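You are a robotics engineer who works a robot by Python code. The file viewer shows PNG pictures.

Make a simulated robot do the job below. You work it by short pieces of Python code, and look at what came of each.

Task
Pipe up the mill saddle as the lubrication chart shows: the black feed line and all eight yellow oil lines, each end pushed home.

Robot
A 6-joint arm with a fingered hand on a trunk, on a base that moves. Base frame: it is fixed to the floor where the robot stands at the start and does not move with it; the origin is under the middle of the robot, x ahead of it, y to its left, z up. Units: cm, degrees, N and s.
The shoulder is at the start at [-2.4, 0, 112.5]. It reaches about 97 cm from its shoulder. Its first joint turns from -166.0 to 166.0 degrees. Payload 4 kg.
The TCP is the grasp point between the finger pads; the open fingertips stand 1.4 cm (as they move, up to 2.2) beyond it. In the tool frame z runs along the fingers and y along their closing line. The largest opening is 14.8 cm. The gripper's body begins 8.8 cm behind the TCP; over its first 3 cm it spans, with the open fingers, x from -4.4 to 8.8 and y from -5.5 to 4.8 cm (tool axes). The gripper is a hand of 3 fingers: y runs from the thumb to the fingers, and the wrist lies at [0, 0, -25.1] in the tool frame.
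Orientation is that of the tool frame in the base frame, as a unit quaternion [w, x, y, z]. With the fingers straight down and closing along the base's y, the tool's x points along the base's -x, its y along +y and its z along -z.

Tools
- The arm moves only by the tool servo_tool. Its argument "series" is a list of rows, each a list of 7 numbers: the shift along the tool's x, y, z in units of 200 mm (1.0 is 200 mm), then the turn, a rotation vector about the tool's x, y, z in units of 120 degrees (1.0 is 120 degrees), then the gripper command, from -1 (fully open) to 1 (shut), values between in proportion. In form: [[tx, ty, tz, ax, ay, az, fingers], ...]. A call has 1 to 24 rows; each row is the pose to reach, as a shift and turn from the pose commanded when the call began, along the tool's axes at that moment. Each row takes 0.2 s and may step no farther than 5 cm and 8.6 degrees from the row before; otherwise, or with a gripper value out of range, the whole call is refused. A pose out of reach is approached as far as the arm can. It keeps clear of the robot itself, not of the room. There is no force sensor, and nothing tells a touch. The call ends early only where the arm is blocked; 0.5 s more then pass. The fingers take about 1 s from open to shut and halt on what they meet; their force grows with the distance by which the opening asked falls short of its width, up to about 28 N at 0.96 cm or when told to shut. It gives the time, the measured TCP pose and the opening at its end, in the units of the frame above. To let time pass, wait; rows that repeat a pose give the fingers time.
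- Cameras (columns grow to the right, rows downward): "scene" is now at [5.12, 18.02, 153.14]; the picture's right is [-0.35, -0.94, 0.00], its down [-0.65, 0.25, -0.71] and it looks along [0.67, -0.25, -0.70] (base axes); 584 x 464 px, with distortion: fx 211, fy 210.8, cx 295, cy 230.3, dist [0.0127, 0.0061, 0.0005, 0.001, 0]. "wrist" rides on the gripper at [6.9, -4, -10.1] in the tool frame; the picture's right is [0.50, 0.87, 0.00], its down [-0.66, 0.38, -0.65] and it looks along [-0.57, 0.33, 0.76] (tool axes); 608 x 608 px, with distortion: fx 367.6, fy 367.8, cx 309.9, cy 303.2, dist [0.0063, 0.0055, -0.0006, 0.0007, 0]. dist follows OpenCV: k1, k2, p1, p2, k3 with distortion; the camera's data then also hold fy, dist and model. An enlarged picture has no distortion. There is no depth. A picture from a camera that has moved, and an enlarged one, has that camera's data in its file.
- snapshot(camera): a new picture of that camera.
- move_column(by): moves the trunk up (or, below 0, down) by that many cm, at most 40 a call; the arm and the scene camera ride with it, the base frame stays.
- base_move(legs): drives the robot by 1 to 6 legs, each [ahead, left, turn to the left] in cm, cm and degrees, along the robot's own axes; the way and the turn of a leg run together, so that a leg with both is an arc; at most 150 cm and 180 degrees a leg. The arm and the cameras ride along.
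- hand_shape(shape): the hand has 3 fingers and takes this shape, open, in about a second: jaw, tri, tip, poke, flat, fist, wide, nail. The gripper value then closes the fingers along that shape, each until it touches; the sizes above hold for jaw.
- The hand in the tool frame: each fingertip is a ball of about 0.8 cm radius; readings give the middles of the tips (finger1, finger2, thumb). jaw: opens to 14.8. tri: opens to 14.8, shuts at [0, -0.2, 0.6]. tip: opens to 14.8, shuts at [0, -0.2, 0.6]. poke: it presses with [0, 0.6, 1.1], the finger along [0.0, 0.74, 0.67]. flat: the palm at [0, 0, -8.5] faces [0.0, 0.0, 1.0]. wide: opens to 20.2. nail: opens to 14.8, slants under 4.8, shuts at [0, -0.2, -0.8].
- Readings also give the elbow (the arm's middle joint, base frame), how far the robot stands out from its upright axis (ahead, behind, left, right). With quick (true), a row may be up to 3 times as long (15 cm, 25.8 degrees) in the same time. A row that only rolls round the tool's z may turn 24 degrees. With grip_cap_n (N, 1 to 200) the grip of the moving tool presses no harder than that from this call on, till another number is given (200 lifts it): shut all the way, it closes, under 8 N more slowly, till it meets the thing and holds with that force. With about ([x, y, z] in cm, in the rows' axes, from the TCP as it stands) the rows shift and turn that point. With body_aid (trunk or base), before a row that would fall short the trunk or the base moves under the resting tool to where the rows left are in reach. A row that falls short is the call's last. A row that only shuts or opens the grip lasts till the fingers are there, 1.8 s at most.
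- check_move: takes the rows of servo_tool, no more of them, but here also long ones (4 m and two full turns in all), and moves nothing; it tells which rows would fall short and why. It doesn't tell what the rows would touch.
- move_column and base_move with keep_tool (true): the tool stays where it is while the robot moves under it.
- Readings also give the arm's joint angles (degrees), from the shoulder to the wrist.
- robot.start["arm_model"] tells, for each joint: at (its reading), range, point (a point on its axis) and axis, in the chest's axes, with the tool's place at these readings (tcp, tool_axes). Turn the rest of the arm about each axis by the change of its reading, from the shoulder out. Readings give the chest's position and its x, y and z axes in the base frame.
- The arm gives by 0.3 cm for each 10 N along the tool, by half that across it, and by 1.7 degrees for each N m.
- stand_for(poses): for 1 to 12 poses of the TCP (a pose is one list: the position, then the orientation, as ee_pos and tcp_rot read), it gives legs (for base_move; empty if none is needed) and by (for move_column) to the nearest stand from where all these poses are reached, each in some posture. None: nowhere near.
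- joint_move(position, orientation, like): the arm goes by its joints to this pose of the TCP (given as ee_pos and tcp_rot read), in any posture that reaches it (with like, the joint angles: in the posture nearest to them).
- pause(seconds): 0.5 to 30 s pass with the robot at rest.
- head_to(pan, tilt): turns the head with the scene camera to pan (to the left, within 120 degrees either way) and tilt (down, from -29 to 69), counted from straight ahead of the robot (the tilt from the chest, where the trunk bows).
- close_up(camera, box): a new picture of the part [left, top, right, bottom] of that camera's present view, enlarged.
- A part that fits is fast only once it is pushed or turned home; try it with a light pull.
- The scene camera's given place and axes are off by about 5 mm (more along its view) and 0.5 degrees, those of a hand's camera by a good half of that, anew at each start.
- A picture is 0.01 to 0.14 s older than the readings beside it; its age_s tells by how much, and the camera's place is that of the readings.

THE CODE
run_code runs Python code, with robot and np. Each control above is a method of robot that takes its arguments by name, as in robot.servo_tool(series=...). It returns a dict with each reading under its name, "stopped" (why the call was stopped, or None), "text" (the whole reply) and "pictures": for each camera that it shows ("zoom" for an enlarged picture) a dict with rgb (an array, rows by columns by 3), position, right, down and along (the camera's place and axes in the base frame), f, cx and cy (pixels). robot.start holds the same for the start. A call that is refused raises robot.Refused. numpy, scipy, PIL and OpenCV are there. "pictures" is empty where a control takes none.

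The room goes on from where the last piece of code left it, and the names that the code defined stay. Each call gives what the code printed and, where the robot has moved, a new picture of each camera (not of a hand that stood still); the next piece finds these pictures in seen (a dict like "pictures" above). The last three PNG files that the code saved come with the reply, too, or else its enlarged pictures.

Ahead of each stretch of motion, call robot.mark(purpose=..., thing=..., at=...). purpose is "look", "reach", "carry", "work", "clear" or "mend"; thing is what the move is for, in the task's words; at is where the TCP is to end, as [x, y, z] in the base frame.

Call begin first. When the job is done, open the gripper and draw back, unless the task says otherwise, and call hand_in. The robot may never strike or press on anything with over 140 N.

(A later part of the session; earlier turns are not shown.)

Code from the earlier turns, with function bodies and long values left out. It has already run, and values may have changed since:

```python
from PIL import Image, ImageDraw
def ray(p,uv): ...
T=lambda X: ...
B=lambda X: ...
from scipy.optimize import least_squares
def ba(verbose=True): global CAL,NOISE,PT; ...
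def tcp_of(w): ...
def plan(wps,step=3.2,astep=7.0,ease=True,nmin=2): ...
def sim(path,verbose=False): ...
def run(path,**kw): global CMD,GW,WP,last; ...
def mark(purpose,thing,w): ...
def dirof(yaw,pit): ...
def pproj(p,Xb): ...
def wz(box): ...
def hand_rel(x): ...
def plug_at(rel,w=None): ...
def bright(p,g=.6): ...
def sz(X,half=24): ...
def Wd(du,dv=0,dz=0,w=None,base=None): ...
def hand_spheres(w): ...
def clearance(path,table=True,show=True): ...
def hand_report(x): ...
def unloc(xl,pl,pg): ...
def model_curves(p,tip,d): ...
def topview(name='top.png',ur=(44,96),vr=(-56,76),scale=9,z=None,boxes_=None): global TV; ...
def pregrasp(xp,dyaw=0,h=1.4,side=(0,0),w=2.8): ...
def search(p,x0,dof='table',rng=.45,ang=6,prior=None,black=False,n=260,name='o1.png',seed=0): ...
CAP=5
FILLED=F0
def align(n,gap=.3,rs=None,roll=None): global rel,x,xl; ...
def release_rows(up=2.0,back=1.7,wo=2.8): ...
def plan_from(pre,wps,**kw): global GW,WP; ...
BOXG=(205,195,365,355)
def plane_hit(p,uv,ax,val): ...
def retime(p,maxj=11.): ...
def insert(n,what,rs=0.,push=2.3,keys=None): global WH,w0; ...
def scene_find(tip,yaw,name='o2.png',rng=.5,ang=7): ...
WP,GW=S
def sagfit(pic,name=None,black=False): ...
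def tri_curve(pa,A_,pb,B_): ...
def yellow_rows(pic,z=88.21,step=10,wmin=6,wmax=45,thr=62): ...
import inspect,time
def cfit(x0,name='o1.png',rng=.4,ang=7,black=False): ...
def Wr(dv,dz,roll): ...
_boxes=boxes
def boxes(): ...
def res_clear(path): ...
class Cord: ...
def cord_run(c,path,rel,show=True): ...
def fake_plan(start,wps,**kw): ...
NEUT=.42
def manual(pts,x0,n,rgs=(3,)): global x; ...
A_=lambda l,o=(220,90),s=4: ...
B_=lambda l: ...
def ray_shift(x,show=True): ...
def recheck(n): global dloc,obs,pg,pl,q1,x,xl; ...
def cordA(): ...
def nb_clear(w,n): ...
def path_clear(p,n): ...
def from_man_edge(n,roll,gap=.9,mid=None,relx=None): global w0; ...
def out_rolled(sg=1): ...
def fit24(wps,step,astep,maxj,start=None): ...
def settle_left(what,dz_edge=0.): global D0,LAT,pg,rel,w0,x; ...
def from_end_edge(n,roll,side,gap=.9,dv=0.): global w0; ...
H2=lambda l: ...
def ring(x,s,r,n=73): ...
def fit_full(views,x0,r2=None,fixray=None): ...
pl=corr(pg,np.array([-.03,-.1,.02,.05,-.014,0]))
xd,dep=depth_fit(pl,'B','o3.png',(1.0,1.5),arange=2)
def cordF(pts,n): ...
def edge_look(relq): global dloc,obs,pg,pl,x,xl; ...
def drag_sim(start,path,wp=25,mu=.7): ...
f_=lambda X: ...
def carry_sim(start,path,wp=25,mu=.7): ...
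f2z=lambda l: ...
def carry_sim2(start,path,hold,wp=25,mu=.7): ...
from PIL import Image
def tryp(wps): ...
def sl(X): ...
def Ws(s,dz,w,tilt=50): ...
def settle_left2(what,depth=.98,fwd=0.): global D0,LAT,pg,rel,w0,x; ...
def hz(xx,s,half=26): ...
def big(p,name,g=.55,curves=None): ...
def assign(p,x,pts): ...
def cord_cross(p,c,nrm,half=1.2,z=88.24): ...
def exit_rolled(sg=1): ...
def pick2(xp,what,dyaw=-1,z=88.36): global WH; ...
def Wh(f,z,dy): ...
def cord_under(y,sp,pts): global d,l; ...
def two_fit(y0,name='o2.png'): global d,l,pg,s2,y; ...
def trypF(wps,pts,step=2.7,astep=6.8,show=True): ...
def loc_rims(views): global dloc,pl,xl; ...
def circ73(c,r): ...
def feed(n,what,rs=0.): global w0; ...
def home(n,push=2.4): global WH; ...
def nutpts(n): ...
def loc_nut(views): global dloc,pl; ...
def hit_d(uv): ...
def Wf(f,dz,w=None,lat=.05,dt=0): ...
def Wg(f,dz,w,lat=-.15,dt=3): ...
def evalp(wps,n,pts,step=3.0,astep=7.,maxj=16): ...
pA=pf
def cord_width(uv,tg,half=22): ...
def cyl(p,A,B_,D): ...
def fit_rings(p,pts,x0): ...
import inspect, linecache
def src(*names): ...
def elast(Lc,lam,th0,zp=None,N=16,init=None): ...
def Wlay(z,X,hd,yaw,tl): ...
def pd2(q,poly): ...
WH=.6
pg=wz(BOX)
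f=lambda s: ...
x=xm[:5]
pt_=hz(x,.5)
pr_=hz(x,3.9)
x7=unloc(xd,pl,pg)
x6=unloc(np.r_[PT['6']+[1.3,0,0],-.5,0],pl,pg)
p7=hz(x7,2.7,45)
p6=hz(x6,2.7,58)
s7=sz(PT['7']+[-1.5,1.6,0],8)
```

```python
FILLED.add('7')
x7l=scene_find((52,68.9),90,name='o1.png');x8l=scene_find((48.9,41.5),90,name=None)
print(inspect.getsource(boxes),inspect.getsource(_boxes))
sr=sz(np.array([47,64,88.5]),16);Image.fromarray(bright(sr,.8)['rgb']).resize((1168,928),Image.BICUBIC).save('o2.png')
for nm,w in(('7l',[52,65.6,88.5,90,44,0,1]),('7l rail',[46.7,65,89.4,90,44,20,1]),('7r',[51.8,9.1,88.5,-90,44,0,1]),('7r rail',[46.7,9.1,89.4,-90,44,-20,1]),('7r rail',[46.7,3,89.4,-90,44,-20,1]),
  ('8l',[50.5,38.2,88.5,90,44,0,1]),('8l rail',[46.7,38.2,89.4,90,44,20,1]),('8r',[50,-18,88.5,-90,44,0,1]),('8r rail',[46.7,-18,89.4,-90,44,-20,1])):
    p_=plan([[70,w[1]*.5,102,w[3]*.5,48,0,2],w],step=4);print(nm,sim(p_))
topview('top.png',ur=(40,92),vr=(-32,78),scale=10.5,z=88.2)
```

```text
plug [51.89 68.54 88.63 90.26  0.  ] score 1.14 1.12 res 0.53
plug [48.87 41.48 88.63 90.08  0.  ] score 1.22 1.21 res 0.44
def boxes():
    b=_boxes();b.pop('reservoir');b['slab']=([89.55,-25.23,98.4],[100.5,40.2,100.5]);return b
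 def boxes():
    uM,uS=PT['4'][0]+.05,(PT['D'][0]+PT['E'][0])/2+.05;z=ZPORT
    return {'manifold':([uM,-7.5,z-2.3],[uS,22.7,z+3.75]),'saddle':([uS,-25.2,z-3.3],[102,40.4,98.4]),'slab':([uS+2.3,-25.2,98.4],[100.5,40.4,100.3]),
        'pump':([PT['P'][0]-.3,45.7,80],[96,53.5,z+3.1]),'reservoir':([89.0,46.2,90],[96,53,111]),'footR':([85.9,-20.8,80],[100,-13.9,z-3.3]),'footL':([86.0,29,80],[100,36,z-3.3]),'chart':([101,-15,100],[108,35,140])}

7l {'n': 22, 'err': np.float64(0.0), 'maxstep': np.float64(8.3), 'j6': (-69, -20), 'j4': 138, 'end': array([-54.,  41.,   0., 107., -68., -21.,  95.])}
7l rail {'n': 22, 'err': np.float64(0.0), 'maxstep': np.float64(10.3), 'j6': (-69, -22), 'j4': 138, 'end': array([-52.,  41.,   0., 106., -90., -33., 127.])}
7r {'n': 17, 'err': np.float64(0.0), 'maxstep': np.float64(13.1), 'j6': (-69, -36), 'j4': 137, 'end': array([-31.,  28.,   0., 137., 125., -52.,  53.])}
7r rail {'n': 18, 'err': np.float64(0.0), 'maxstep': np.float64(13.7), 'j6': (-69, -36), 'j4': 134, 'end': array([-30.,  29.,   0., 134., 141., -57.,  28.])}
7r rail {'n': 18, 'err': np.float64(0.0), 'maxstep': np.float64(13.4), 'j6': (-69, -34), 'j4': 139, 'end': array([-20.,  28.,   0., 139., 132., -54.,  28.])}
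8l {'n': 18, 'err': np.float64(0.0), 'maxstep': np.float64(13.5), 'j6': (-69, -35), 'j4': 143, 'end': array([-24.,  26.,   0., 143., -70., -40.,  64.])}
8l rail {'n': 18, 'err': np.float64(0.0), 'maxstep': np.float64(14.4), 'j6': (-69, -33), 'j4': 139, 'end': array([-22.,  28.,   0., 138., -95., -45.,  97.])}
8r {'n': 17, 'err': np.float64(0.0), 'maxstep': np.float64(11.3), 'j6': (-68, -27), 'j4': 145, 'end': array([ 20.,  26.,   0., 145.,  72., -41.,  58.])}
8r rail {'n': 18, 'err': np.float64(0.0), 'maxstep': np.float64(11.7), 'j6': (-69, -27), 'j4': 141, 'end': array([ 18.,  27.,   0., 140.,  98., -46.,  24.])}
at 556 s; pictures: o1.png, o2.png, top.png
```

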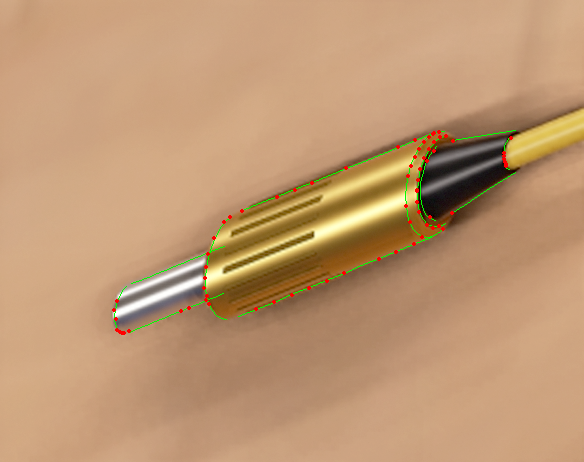

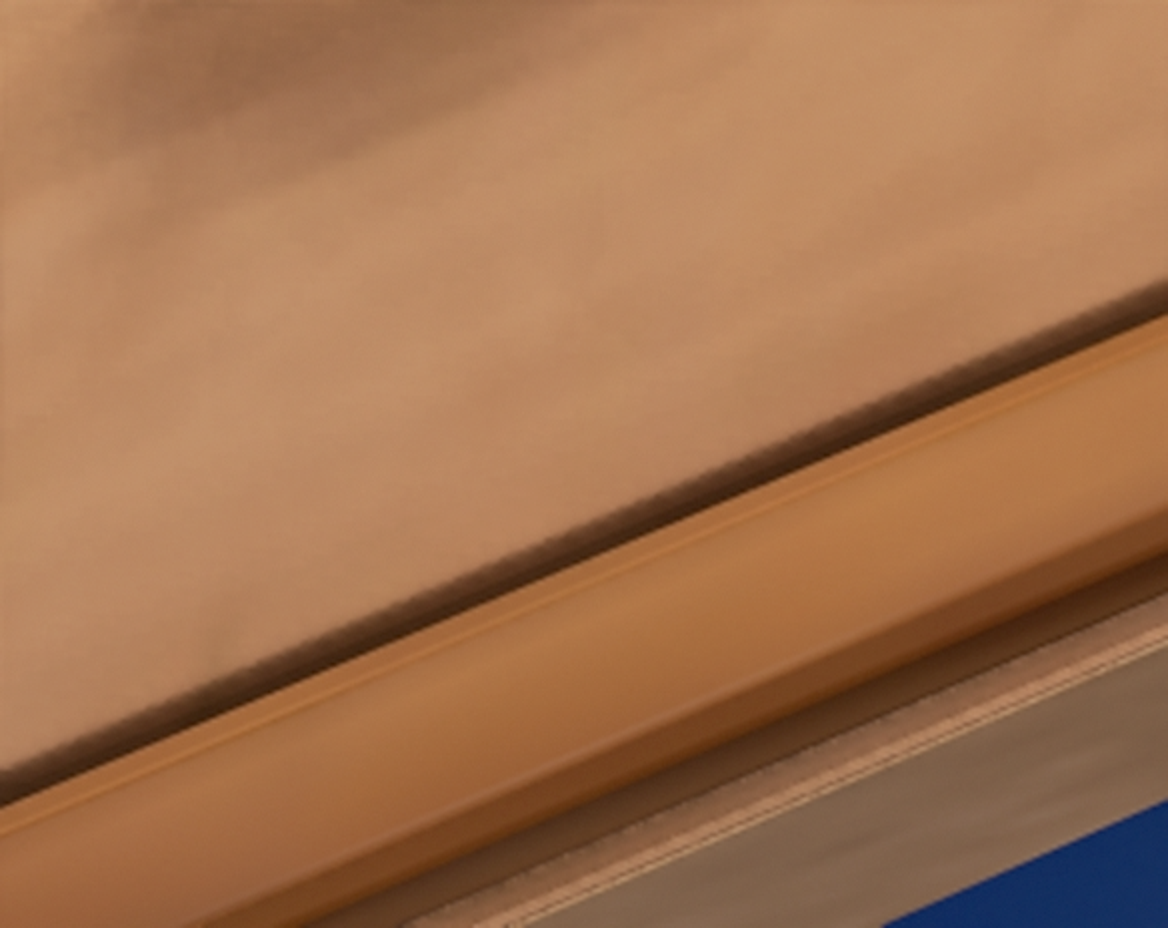

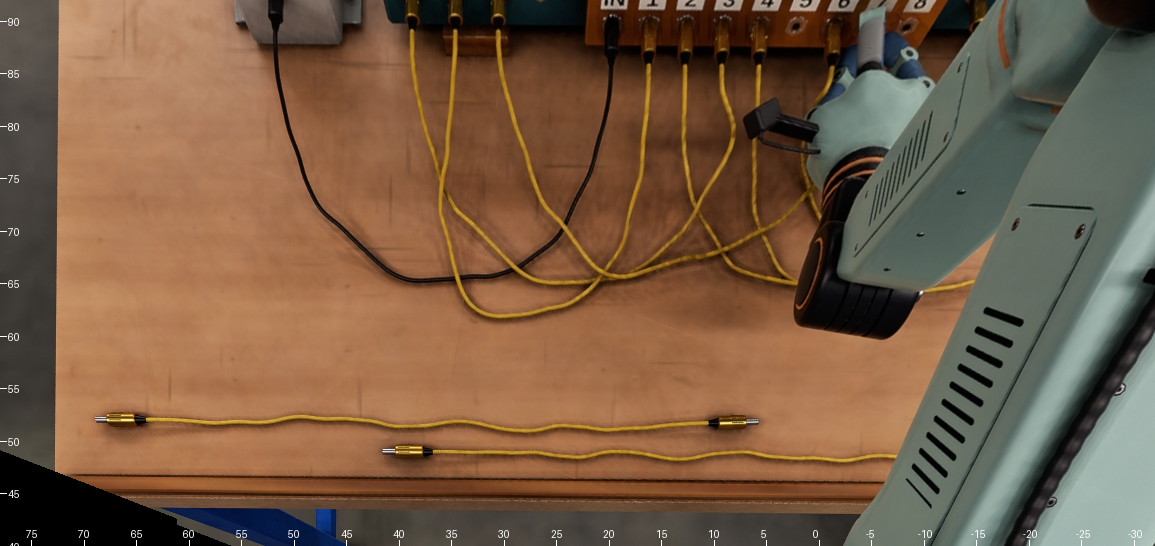

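```python
print([(j.get('range')) for j in robot.start['arm_model']['joints']] if isinstance(robot.start['arm_model'],dict) and 'joints' in robot.start['arm_model'] else robot.start['arm_model'])
TILT=44.;APIN=3.2;xs=x7l.copy();hov=pregrasp(xs,dyaw=0,h=1.7,w=2.4)
pre,c=release_rows(wo=2.4);c=Wd(NEUT-1.8,-.5,1.2,w=2.5);c[4]-=3;c[5]*=.8
d_=Wd(NEUT-4,-2.6,3.6,w=2.6);d_[4]-=6;d_[5]*=.5;d_[3]=0
m0=np.array([73.5,0,100.5,10,58,-4,2.6]);m1=np.array([63,30,101,52,48,0,2.5]);m2=hov+[1.8,-8,4.,-8,0,0,0]
p=plan_from(pre,[c,d_,m0,m1,m2,hov],step=4.3,astep=7.9);p=retime(p,15);print(sim(p));clearance(p[2:]);path_clear(p[1:7],'8');print(p.round(1))
```

```text
{'at': [2.0, -9.62, 0.0, 105.25, 0.27, 76.76, -92.05], 'range': [[-164.0, 164.0], [-84.0, 118.0], [0.0, 0.0], [2.0, 147.0], [-164.0, 164.0], [-115.0, 115.0], [-172.0, 172.0]], 'point': [[3.0, 0.0, -16.75], [3.0, 0.0, 0.0], [1.12, 0.07, 11.07], [0.49, 0.09, 37.55], [11.87, -0.31, 40.25], [35.24, -1.13, 37.94], [36.17, -1.13, 31.0]], 'axis': [[0.0, 0.0, -1.0], [0.0349, 0.9994, 0.0], [0.0, 0.0, 0.0], [0.0349, 0.9994, 0.0], [0.9946, -0.0348, -0.0982], [0.0354, 0.9994, 0.0047], [0.1325, 0.0, -0.9912]], 'slides': [False, False, False, False, False, False, False], 'tcp': [38.56, -1.13, 13.09], 'tool_axes': [[-0.9912, 0.0, -0.1325], [0.0, 1.0, 0.0], [0.1325, 0.0, -0.9912]]}
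{'n': 24, 'err': np.float64(0.0), 'maxstep': np.float64(14.2), 'j6': (-71, -21), 'j4': 146, 'end': array([-54.,  38.,   0., 107., -73., -21.,  99.])}
clear {'manifold': (1.21, 'f1', 0), 'table': (1.42, 'f2', 21), 'plug6': (0.72, 'th', 0), 'plug7': (-0.15, 'th', 0)}
neighbours {'6plug': (0.69, 'th', 1), '6cord': (-0.46, 'th', 1), '7plug': (-0.17, 'th', 1), '7cord': (0.13, 'th', 2)}
[[ 82.3  -2.4  93.2  -3.4  72.6 -24.    1.6]
 [ 82.2  -2.4  93.2  -3.4  72.6 -24.    2.4]
 [ 81.4  -2.6  93.7  -3.4  71.  -21.8   2.5]
 [ 79.4  -4.1  95.6  -2.2  68.  -15.4   2.6]
 [ 77.1  -4.5  97.9   2.1  64.5  -9.4   2.6]
 [ 74.7  -1.7 100.    7.1  59.8  -5.2   2.6]
 [ 72.4   1.8 100.6  13.1  56.7  -3.4   2.6]
 [ 70.6   5.7 100.7  19.3  54.7  -2.4   2.6]
 [ 69.2   9.7 100.8  25.2  53.   -1.6   2.6]
 [ 67.9  13.7 100.9  30.9  51.7  -1.    2.6]
 [ 66.7  17.8 100.9  36.4  50.6  -0.6   2.5]
 [ 65.5  21.9 101.   41.7  49.7  -0.3   2.5]
 [ 64.3  25.9 101.   46.9  48.8  -0.1   2.5]
 [ 63.   29.9 101.   51.9  48.   -0.    2.5]
 [ 61.6  33.9 100.8  56.7  47.2   0.    2.5]
 [ 60.2  37.9 100.2  61.3  46.4   0.    2.5]
 [ 58.8  41.7  99.4  65.7  45.7   0.    2.4]
 [ 57.4  45.6  98.3  69.9  45.    0.    2.4]
 [ 56.1  49.4  97.1  74.   44.5   0.    2.4]
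 [ 54.9  53.3  95.8  78.   44.1   0.    2.4]
 [ 53.8  57.1  94.4  82.   44.    0.    2.4]
 [ 52.8  60.9  92.8  85.9  44.    0.    2.4]
 [ 52.1  64.2  91.   89.2  44.    0.    2.4]
 [ 51.9  65.3  90.3  90.3  44.    0.    2.4]]
at 556 s; pictures: none, as the robot has not moved
```

```python
c=Wd(NEUT-2.0,-.1,1.0,w=2.5);c[4]-=3;c[5]*=.8
d_=Wd(NEUT-4,-2.0,3.6,w=2.6);d_[4]-=6;d_[5]*=.5;d_[3]=0
m0=np.array([74.2,.5,100.5,10,57,-4,2.6]);m1=np.array([63.8,30,101,52,47,0,2.5])
p=plan_from(pre,[c,d_,m0,m1,m2,hov],step=4.3,astep=7.9);p=retime(p,15);print(sim(p));clearance(p[2:]);path_clear(p[1:7],'8')
mark('clear','yellow line 7-C',d_);run(p[:2],grip_cap_n=5)
mark('reach','yellow line 5-D: first plug',hov);run(p[2:],grip_cap_n=5);time.sleep(.4)
pg=wz(BOXG);xp=search(pg,xs,rng=.45,ang=5);hand_report(xp)
pB=wz((0,0,608,608));Image.fromarray(bright(pB,.8)['rgb']).resize((1216,1216),Image.BICUBIC).save('a.png')
```

```text
{'n': 24, 'err': np.float64(0.0), 'maxstep': np.float64(13.9), 'j6': (-71, -21), 'j4': 144, 'end': array([-54.,  38.,   0., 107., -73., -21.,  99.])}
clear {'manifold': (1.35, 'f1', 0), 'table': (1.42, 'f2', 21), 'plug6': (0.71, 'th', 0), 'plug7': (0.09, 'th', 0)}
neighbours {'6plug': (0.69, 'th', 1), '6cord': (-0.36, 'th', 1), '7plug': (0.05, 'th', 1), '7cord': (0.2, 'th', 2)}
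t 556.7 pinch [82.38 -2.51 93.35] err [ 0.16 -0.09  0.11] rot [-0.02 -0.24  0.11] w 2.59 [[1.86, 0.97, 0.56], [-1.78, 1.01, 0.63], [0.01, -2.09, 0.59]] q [10.2, 39.6, 0.0, 129.4, 0.1, -70.8, 36.4]
t 561.5 pinch [52.08 65.28 90.35] err [ 0.18 -0.06  0.02] rot [-0.45 -0.22 -0.  ] w 2.47 [[1.86, 0.97, 0.56], [-1.78, 1.01, 0.63], [-0.04, -2.04, 0.55]] q [-53.6, 38.2, 0.0, 106.9, -75.0, -20.3, 101.3]
plug [51.81 68.53 88.63 89.86  0.  ] score 0.75 0.71 res 0.73
f1 [ 1.08 -0.18  3.77] | f2 [ 3.29 -2.05  1.56] | th [3.38 1.46 1.6 ] rel tilt 43.5 rel yaw -0.4
at 561 s; pictures: scene, wrist, o1.png, a.png
```

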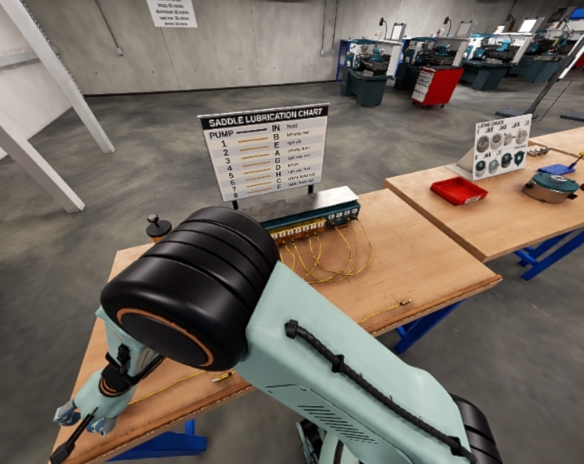

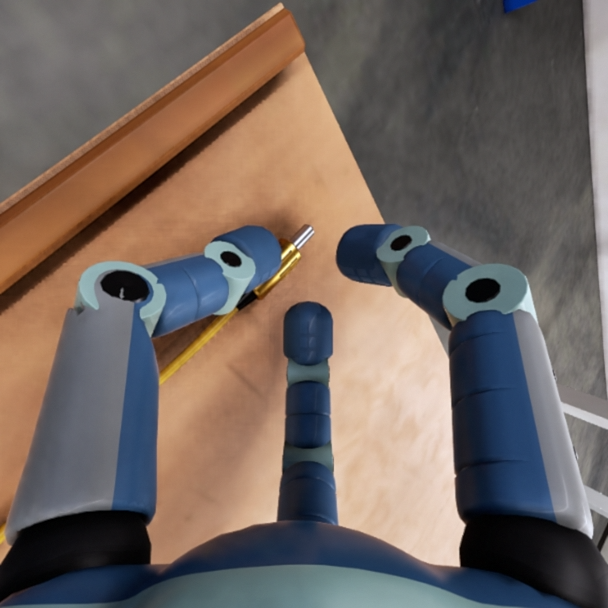

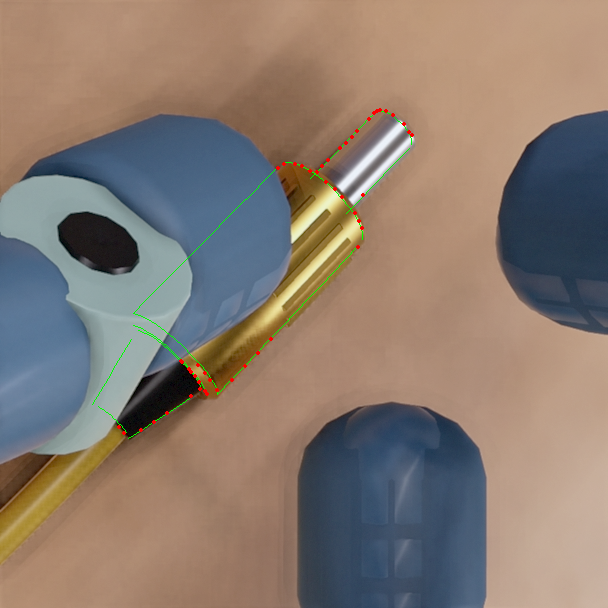

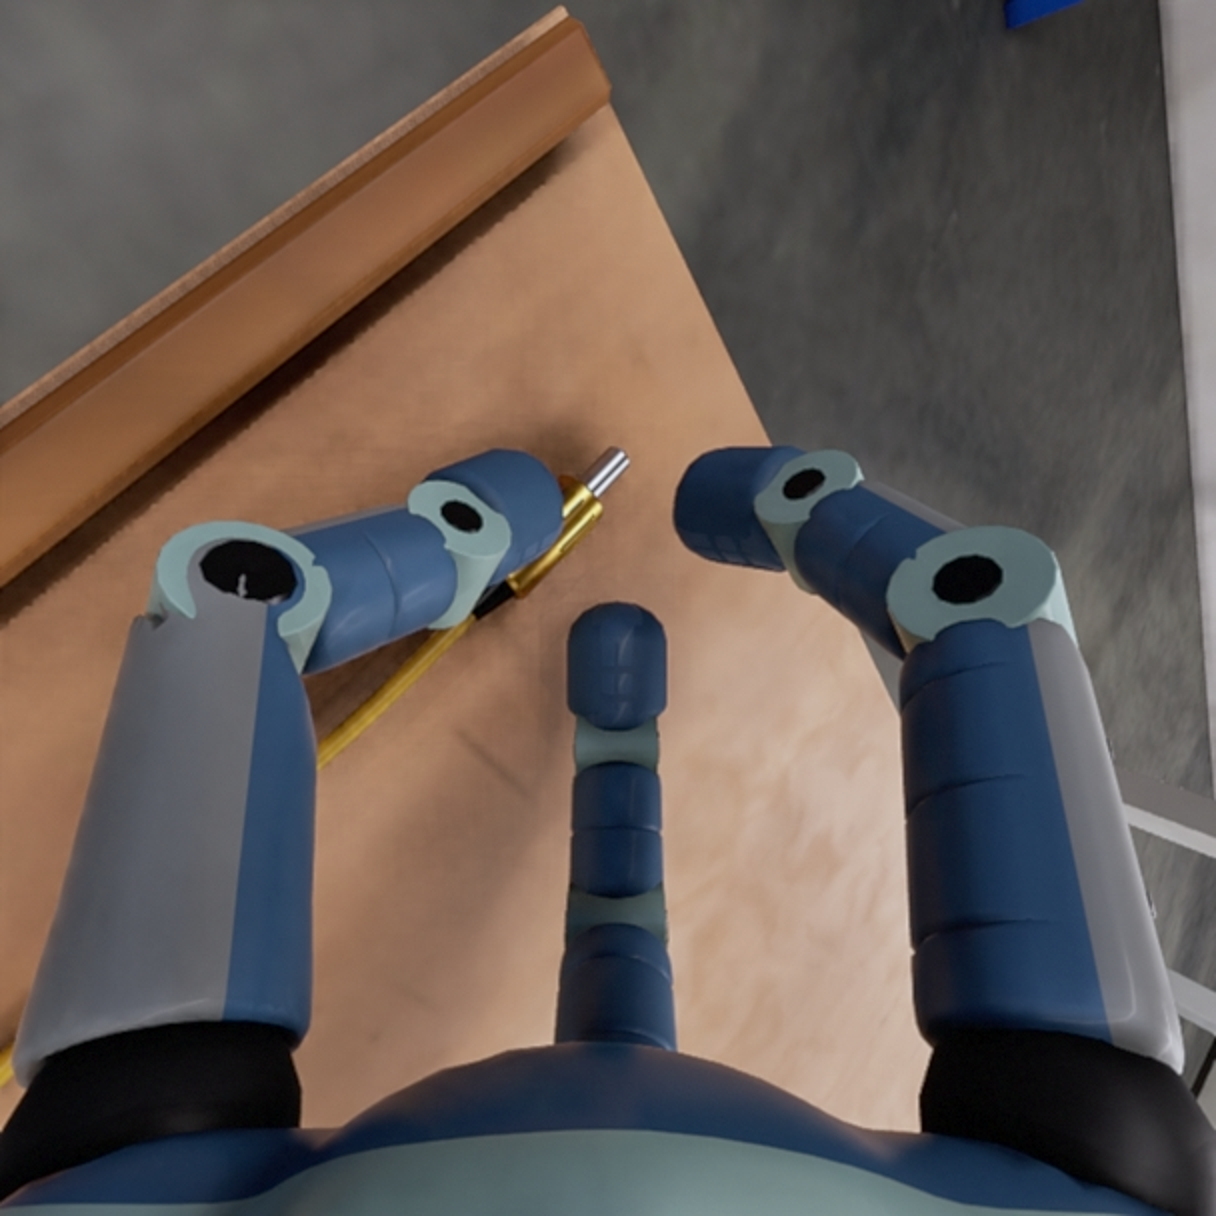

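```python
pe=wz((240,0,320,80));big(pe,'o1.png',.9)
se=sz(np.array([45.8,71,88.5]),10);Image.fromarray(bright(se,.9)['rgb']).resize((1168,928),Image.BICUBIC).save('o2.png')
print(T(pe['position']).round(2),T(se['position']).round(2))
```

```text
Traceback (most recent call last):
  File "code462", line 3, in <module>
    se=sz(np.array([45.8,71,88.5]),10);Image.fromarray(bright(se,.9)['rgb']).resize((1168,928),Image.BICUBIC).save('o2.png')
  File "code60", line 42, in sz
    uv=proj(C(seen['scene'],'s'),B(X));return C(zoom('scene',[uv[0]-half*1.26,uv[1]-half,uv[0]+half*1.26,uv[1]+half]),'s')
                                                ~~~~^^^^^^^^^^^^^^^^^^^^^^^^^^^^^^^^^^^^^^^^^^^^^^^^^^^^^^^^^^^^^^^^^
  File "code2", line 32, in zoom
    return robot.close_up(camera=cam,box=[int(b) for b in box])['pictures']['zoom']
           ~~~~~~~~~~~~~~^^^^^^^^^^^^^^^^^^^^^^^^^^^^^^^^^^^^^^
Refused: 483 is not a number from 0 to 464
at 561 s; pictures: o1.png
```

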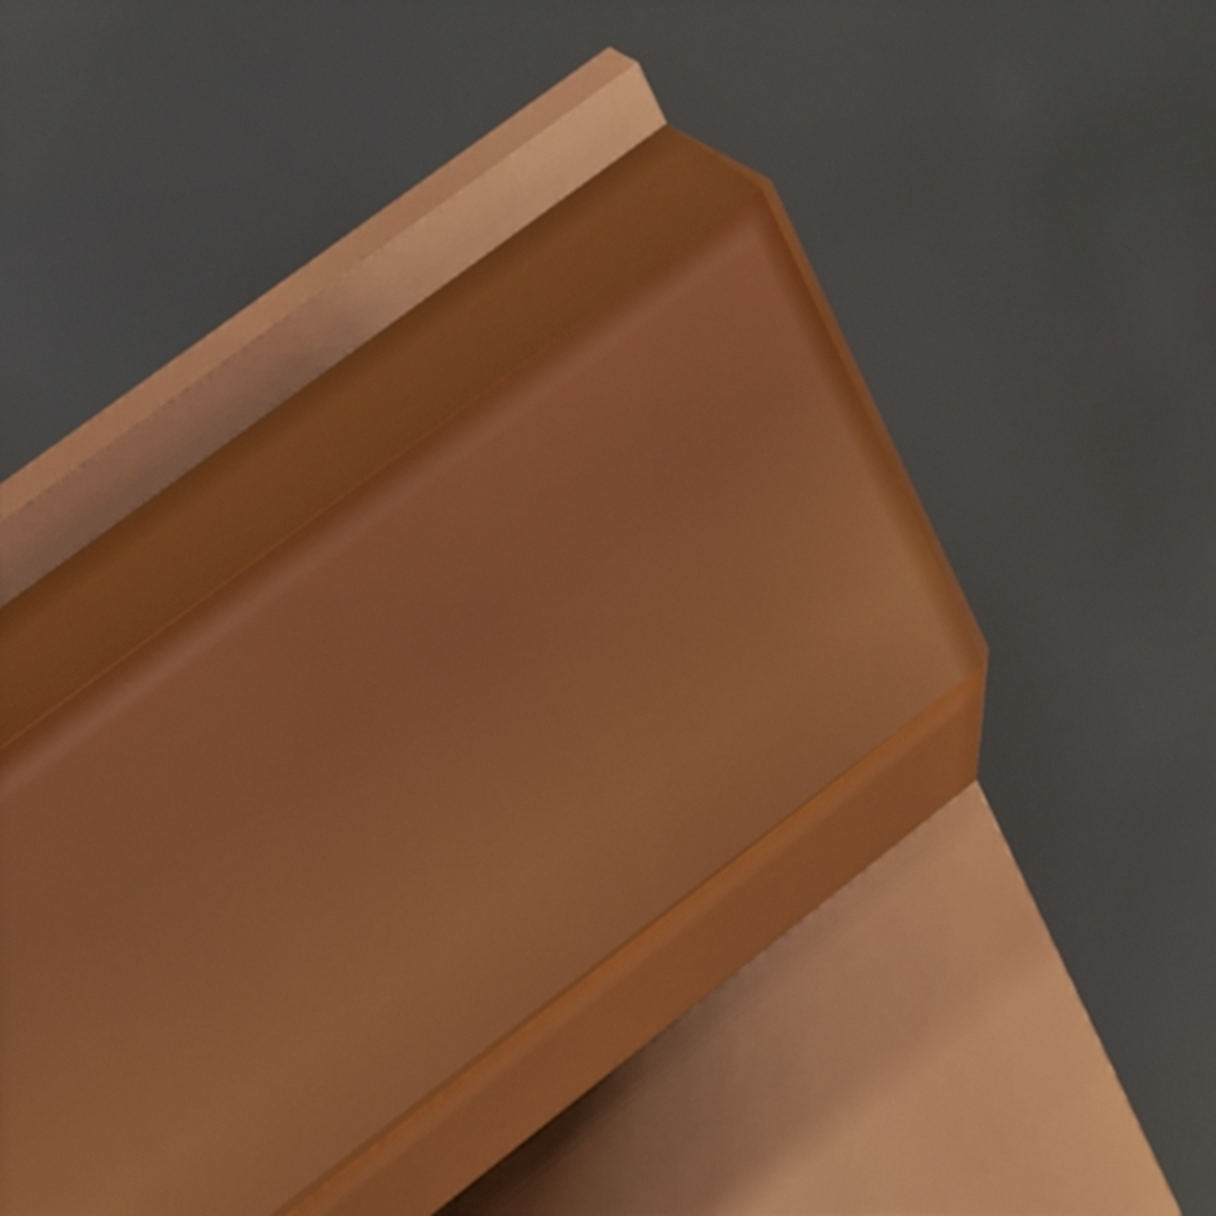

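```python
print(T(pe['position']).round(2),T(sr['position']).round(2))
ve=[plane_hit(pe,q,2,88.)for q in H2([(977,780),(1182,1216),(638,63),(668,125)])];print(np.round(ve,2))
for v_ in(ve[0][1],ve[0][1]-.1): print([plane_hit(pe,q,1,v_)[[0,2]].round(2).tolist() for q in H2([(668,125),(772,182),(989,650),(977,780)])])
def uz_line(p,a,b,v):
    o=T(ray(p,a)[0]);n=np.cross(T(ray(p,a)[1]),T(ray(p,b)[1]));return n[[0,2]]/np.hypot(n[0],n[2]),(n@o-n[1]*v)/np.hypot(n[0],n[2]),n[1]/np.hypot(n[0],n[2])
def uz(aw,as_,v=66):
    l1=uz_line(pe,*H2(aw),v);l2=uz_line(sr,*H2(as_),v);return np.linalg.solve(np.array([l1[0],l2[0]]),[l1[1],l2[1]]).round(2)
print('bench edge',uz([(0,515),(638,63)],[(510,928),(1168,640)]))
print('base',uz([(0,608),(668,125)],[(410,925),(1168,595)]))
print('top outer',uz([(0,770),(762,200)],[(190,925),(1168,505)]))
print('top inner',uz([(275,1216),(970,675)],[(0,838),(1168,345)]))
print('inner sil',uz([(435,1216),(977,780)],[(0,805),(1168,315)]))
print('outer bevel',uz([(0,608),(668,125)],[(300,928),(1168,550)]))
```

```text
[ 44.83  61.56 101.92] [ 30.63  26.73 153.07]
[[46.46 72.96 88.  ]
 [47.61 72.95 88.  ]
 [44.76 72.97 88.  ]
 [44.9  72.98 88.  ]]
[[44.9, 88.02], [45.12, 88.28], [46.21, 88.27], [46.46, 88.0]]
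[[44.9, 88.14], [45.11, 88.4], [46.2, 88.38], [46.44, 88.12]]
bench edge [44.65 88.11]
base [44.82 88.6 ]
top outer [45.07 89.96]
top inner [45.95 90.3 ]
inner sil [46.17 90.15]
outer bevel [44.82 89.74]
at 561 s; pictures: none, as the robot has not moved
```

```python
s_a=sz(np.array([45.3,-8,88.7]),5);Image.fromarray(bright(s_a,.8)['rgb']).resize((1168,928),Image.BICUBIC).save('o1.png')
s_b=sz(np.array([45.3,48,88.7]),6);Image.fromarray(bright(s_b,.8)['rgb']).resize((1168,928),Image.BICUBIC).save('o2.png')
for k,v in list(globals().items()):
    if isinstance(v,dict) and 'rgb' in v and 'position' in v and v['rgb'].shape[0]==608:
        try:
            q=pproj(v,np.array([[46.3,vv,89.] for vv in range(-30,70,5)]));dep_=(B(np.array([[46.3,vv,89.] for vv in range(-30,70,5)]))-v['position'])@np.array(v['along']);ok=(q.min(1)>0)&(q.max(1)<608)&(dep_>0)
            if ok.any(): print(k,T(v['position']).round(1),round(v['f']),np.arange(-30,70,5)[ok])
        except Exception as e: pass
```

```text
W0 [ 27.6   5.  131.1] 368 [-5  0  5 10 15 20 25 30 35 40 45 50 55 60 65]
z1 [ 27.6   5.  131.1] 1243 [30 35 40 45 50 55 60 65]
W1 [ 53.2   3.8 131.1] 368 [20 25 30 35]
pw_ [ 44.1  24.2 100.8] 746 [30]
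pf [ 65.8  22.6 106.9] 370 [-30 -25 -20 -15 -10  -5   0   5]
pA [ 65.8  22.6 106.9] 370 [-30 -25 -20 -15 -10  -5   0   5]
pB [ 44.8  61.6 101.9] 370 [60 65]
at 561 s; pictures: o1.png, o2.png
```

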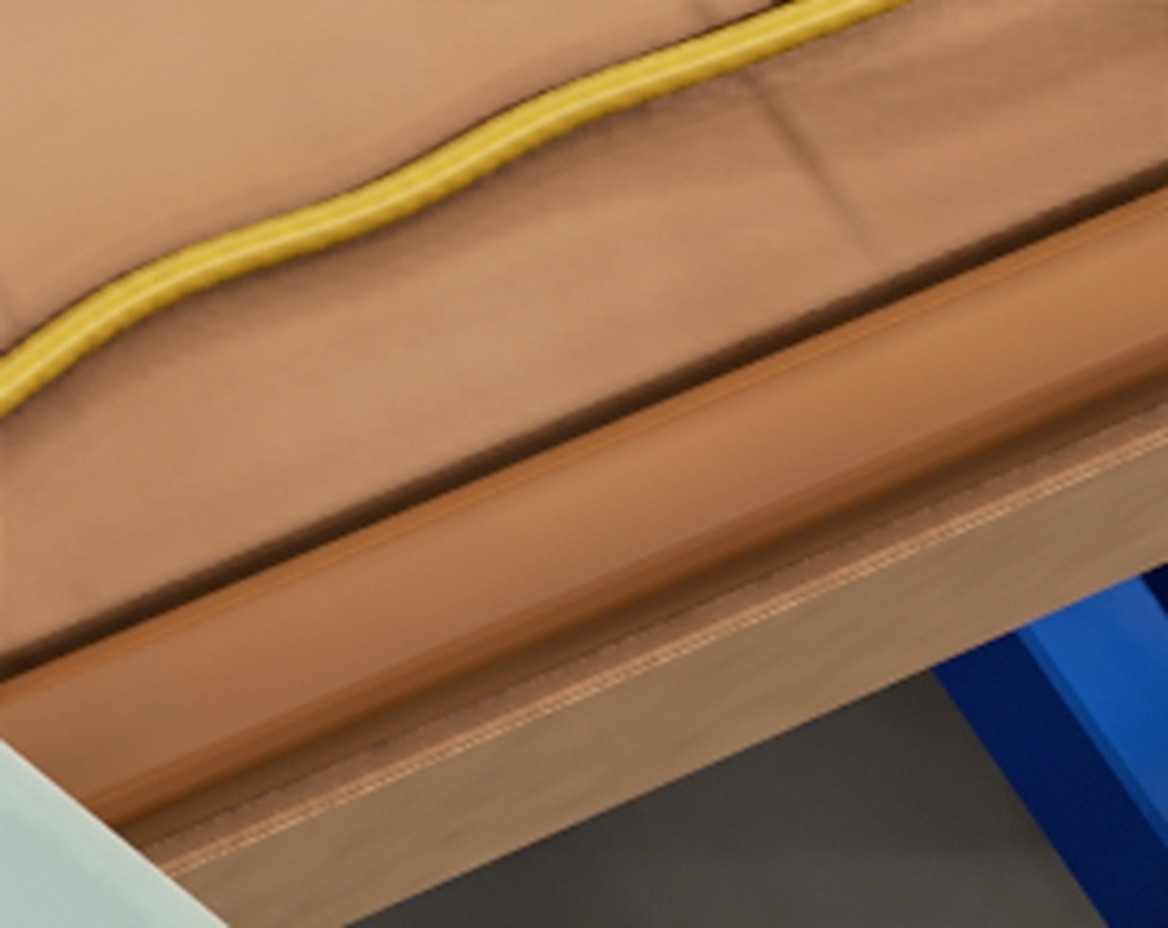

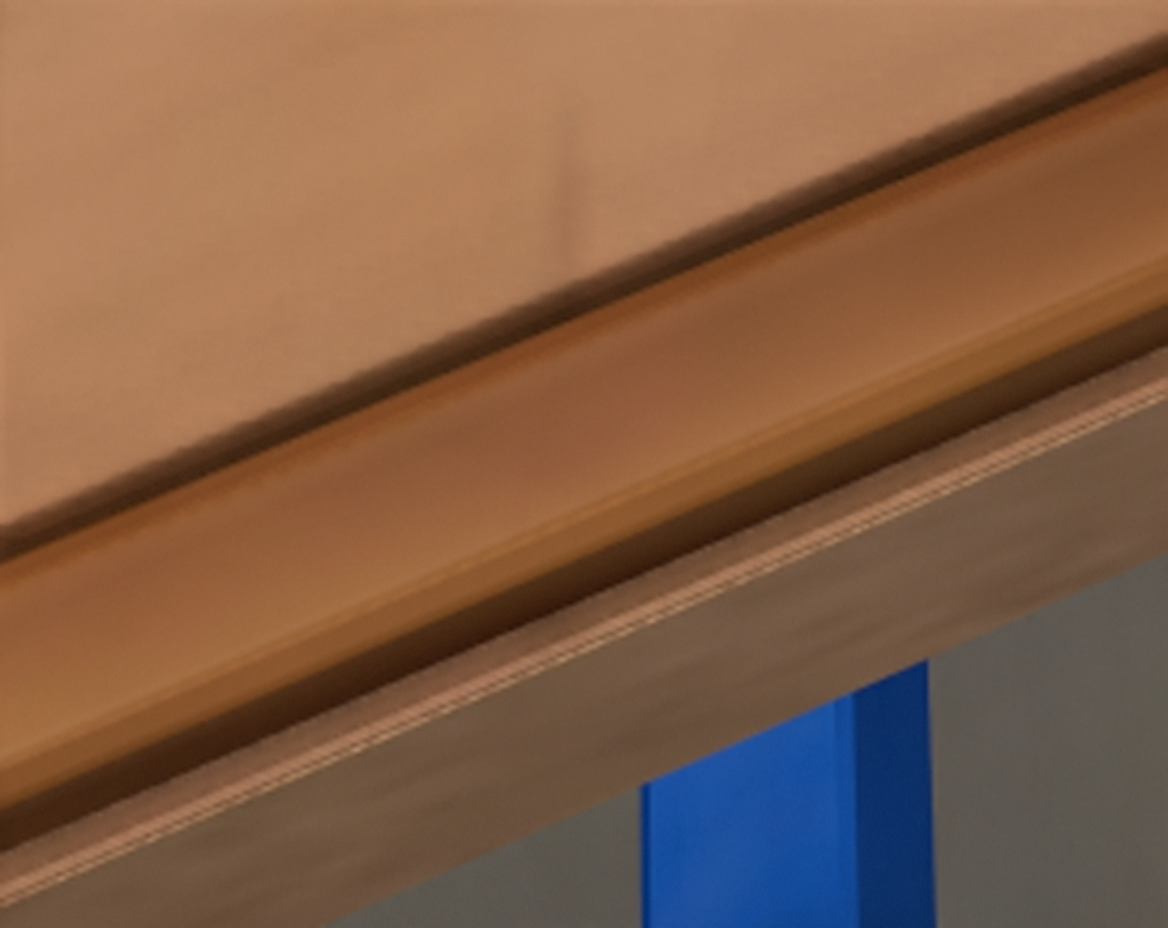

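```python
for lab,a,b in(('base',(0,852),(1168,345)),('bevel lo',(0,809),(1168,305)),('top out',(0,765),(1168,258)),('top in',(0,592),(1168,88)),('sil',(0,565),(1168,63)),('edge',(0,882),(1168,372))):
    print(lab,[round(float(plane_hit(s_b,q,2,88.)[0]),3) for q in H2([a,b])])
q=pproj(pA,np.array([[46.3,vv,89.] for vv in(-25,-10,0,5)]));print(q.round(0))
l_,t_=int(q[:,0].min())-30,int(q[:,1].min())-40;im=Image.fromarray(bright(pA,.8)['rgb']).crop((l_,t_,l_+200,t_+200)).resize((1200,1200),Image.BICUBIC);dr=ImageDraw.Draw(im)
for z_,col in((88,'lime'),(89,'cyan'),(89.5,'red')):
    for a_ in pproj(pA,np.array([[46.3,vv,z_] for vv in range(-30,12,3)])): X_,Y_=(a_[0]+.5-l_)*6,(a_[1]+.5-t_)*6;dr.ellipse([X_-2,Y_-2,X_+2,Y_+2],fill=col)
im.save('o1.png')
```

```text
base [44.854, 44.785]
bevel lo [45.102, 45.024]
top out [45.357, 45.308]
top in [46.378, 46.353]
sil [46.54, 46.51]
edge [44.682, 44.624]
[[448. 545.]
 [371. 566.]
 [289. 589.]
 [232. 604.]]
at 561 s; pictures: o1.png
```

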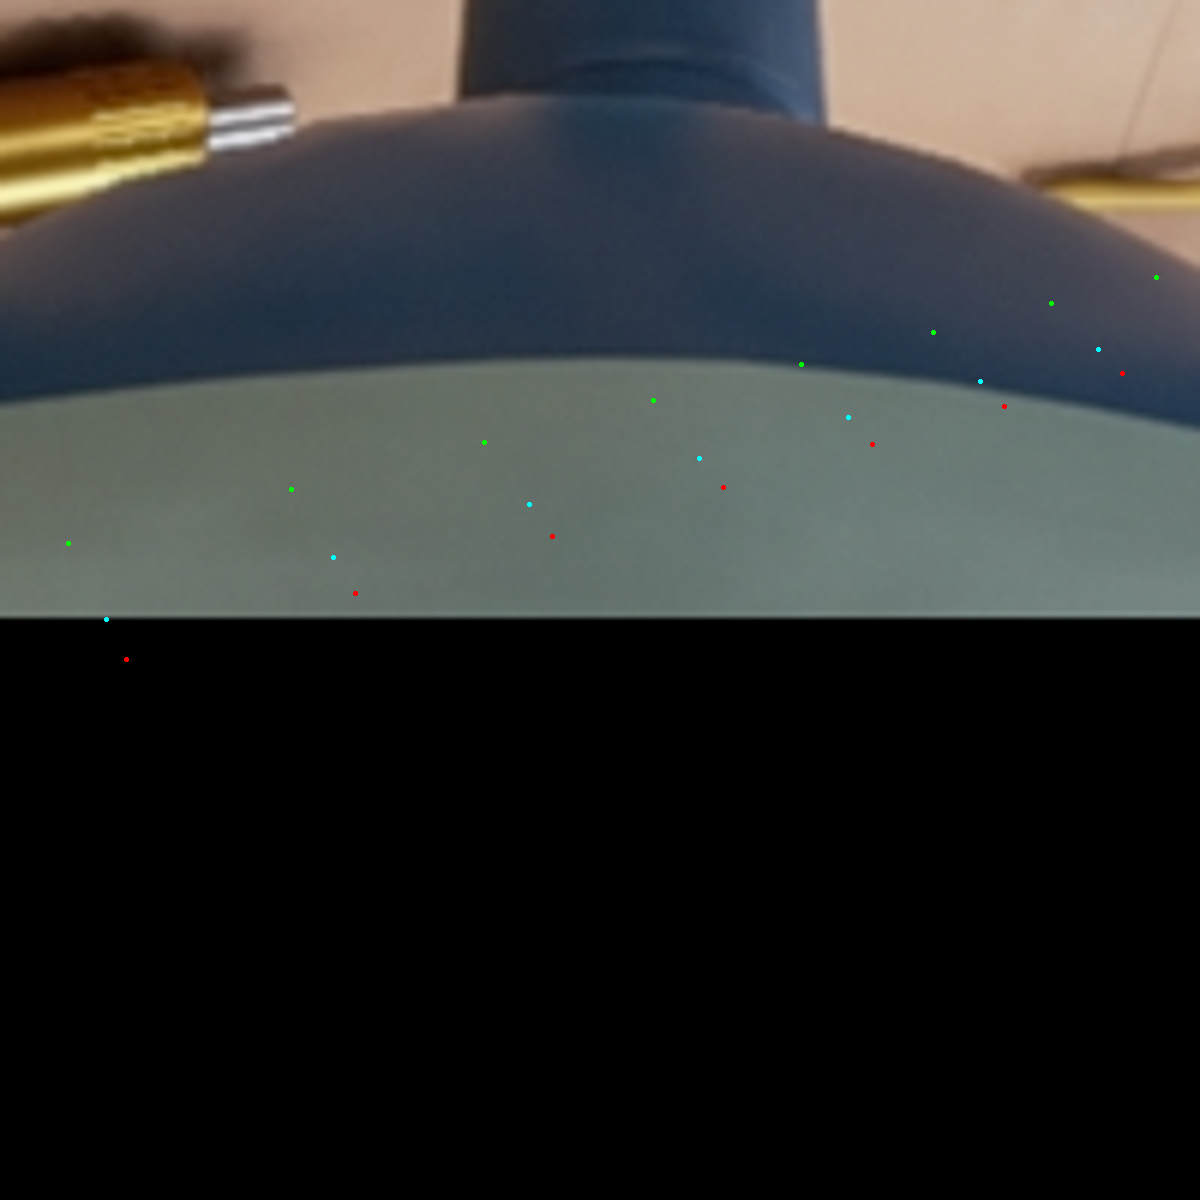

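```python
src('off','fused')
TILT=43.;APIN=3.2;print(CAP)
pick2(xp,'yellow line 5-D: first plug',dyaw=0,z=88.45);time.sleep(.2)
pg=wz(BOXG);x=cfit(xp,rng=.25,ang=4)
pe2=wz((0,0,608,608));Image.fromarray(bright(pe2,.8)['rgb']).resize((1216,1216),Image.BICUBIC).save('a.png')
```

```text
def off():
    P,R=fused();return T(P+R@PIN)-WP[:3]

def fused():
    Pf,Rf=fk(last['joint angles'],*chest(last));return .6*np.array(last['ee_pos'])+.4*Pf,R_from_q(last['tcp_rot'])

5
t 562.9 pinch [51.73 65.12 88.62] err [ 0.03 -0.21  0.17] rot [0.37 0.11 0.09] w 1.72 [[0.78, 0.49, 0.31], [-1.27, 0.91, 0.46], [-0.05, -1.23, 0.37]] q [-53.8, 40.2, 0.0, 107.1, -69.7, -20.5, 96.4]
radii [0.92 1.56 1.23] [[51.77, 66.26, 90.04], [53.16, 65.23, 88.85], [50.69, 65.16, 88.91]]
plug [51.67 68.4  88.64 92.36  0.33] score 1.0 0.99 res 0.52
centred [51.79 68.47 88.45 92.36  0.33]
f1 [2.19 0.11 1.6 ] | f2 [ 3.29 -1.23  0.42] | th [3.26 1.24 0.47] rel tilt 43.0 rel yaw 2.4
at 563 s; pictures: scene, wrist, o1.png, a.png
```

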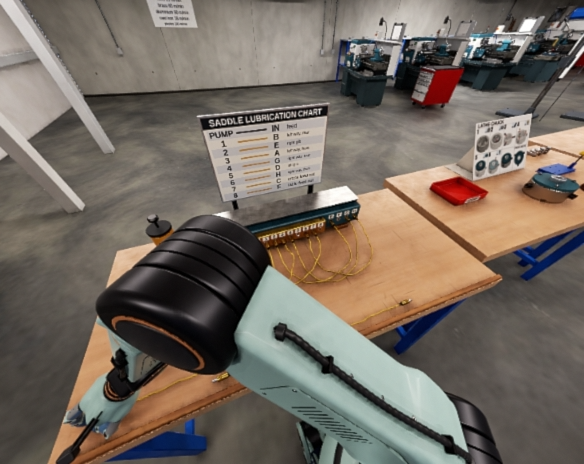

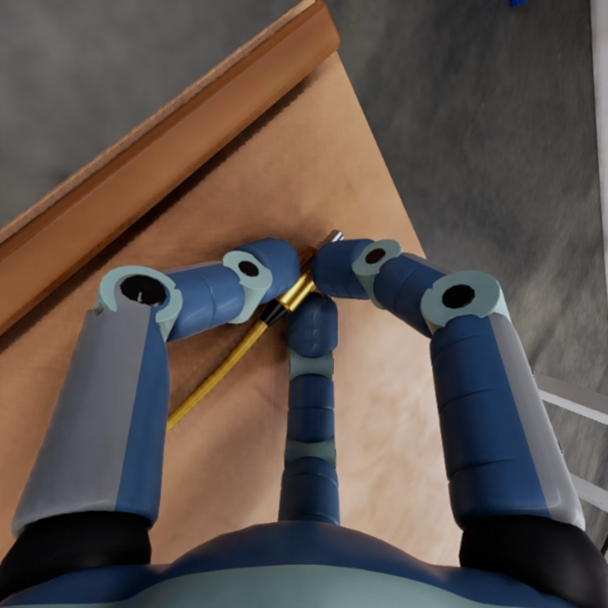

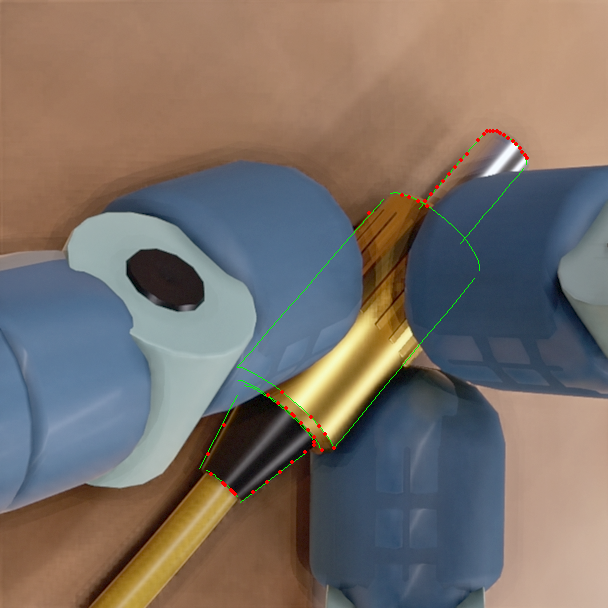

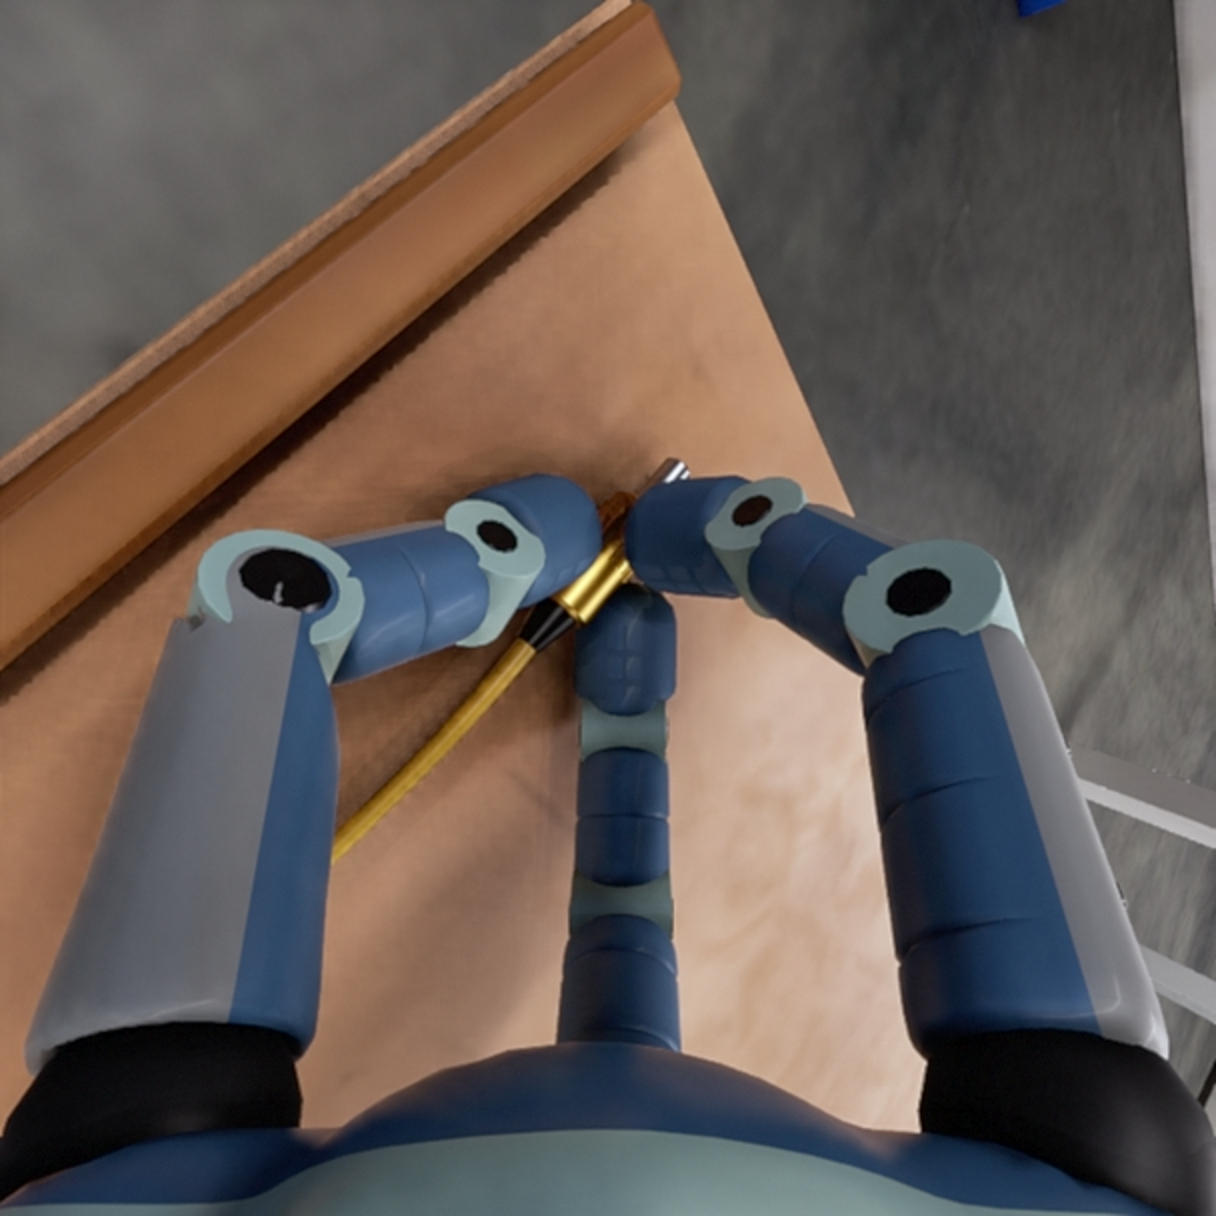

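```python
RU,RZ=46.3,89.4
def rail_clear(path,rel=None,sub=3,show=True):
    P_=np.vstack([np.r_[WP,GW],path]);out=[]
    for a,b in zip(P_,P_[1:]):
        worst=(9,);wt_=(9,);wp=9
        for s in np.arange(1,sub+1)/sub:
            w=a+(b-a)*s;P,R=tcp_of(w);nm,S=hand_spheres(max(w[6],1.5));X=T(P+S[:,:3]@R.T);r_=S[:,3]-.1
            dd=np.hypot(np.maximum(np.maximum(X[:,0]-RU,RU-1.4-X[:,0]),0),np.maximum(X[:,2]-RZ,0))-r_;j=np.argmin(dd);worst=min(worst,(round(float(dd[j]),2),nm[j],int(j%12)))
            dd=X[:,2]-88-r_;j=np.argmin(dd);wt_=min(wt_,(round(float(dd[j]),2),nm[j],int(j%12)))
            if rel is not None:
                xx=plug_at(rel,w);Y=xx[:3]-np.outer([1.3,3.8],dirof(*xx[3:]));wp=min(wp,float((np.hypot(np.maximum(Y[:,0]-RU,0),np.maximum(Y[:,2]-RZ,0))-.63).min()))
        out.append((worst,wt_,round(wp,2)))
    if show:
        for o in out: print(o)
def rail_pose(rel,v,hd,roll,gap,du=-.1):
    ax=np.array([RU+du,v,RZ+.63+gap])
    def f(y):
        x=plug_at(rel,[y[0],y[1],y[2],y[3],y[4],roll]);return np.r_[x[:3]-3.2*dirof(x[3],x[4])-ax,(x[3]-hd)/10,x[4]/10]
    return np.r_[least_squares(f,np.r_[ax,hd,TILT]).x,roll,WH]
x=np.array([51.71,68.42,88.6,92.3,0.]);relq=hand_rel(x);hand_report(x)
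ws=rail_pose(relq,64.6,90,24,0.);print(ws.round(2));st=np.r_[WP,WH]
def hop(st,ws):
    f=lambda s,z,r:np.r_[st[:2]+(ws[:2]-st[:2])*s,z,st[3:5]+(ws[3:5]-st[3:5])*s,ws[5]*r,WH]
    return np.array([f(.02,st[2]+.75,.06),f(.24,ws[2]+.3,.35),f(.62,ws[2]+.75,.66),f(.92,ws[2]+.6,.92),ws+[0,0,.03,0,0,0,0]])
p=hop(st,ws);DN=np.array([-np.sin(np.radians(26)),0,-np.cos(np.radians(26))])
pr_=np.array([ws+np.r_[DN*s,0,0,2*s/.75,0] for s in(.25,.5,.72)]);print(p.round(2),sim(np.vstack([p,pr_])));rail_clear(np.vstack([p,pr_]),relq)
```

```text
f1 [2.16 0.03 1.44] | f2 [ 3.25 -1.32  0.25] | th [3.22 1.15 0.31] rel tilt 43.4 rel yaw 2.4
[46.11 64.53 90.1  87.43 42.32 24.    1.  ]
[[51.59 65.31 89.2  89.81 42.99  1.44  1.  ]
 [50.36 65.14 90.4  89.28 42.84  8.4   1.  ]
 [48.23 64.83 90.85 88.35 42.58 15.84  1.  ]
 [46.55 64.59 90.7  87.62 42.38 22.08  1.  ]
 [46.11 64.53 90.13 87.43 42.32 24.    1.  ]] {'n': 8, 'err': np.float64(0.0), 'maxstep': np.float64(17.3), 'j6': (-36, -21), 'j4': 107, 'end': array([-52.,  42.,   0., 106., -93., -36., 135.])}
((1.05, 'th', 6), (0.04, 'f2', 0), 4.69)
((1.53, 'th', 4), (0.86, 'f2', 0), 3.59)
((1.28, 'th', 0), (1.65, 'f2', 0), 1.81)
((0.96, 'f2', 0), (1.45, 'f2', 2), 0.65)
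((0.27, 'f2', 0), (0.79, 'f2', 2), 0.03)
((0.1, 'f2', 0), (0.51, 'f2', 2), -0.23)
((-0.01, 'f2', 0), (0.25, 'f2', 2), -0.45)
((-0.11, 'f2', 0), (0.03, 'f2', 2), -0.63)
at 563 s; pictures: none, as the robot has not moved
```

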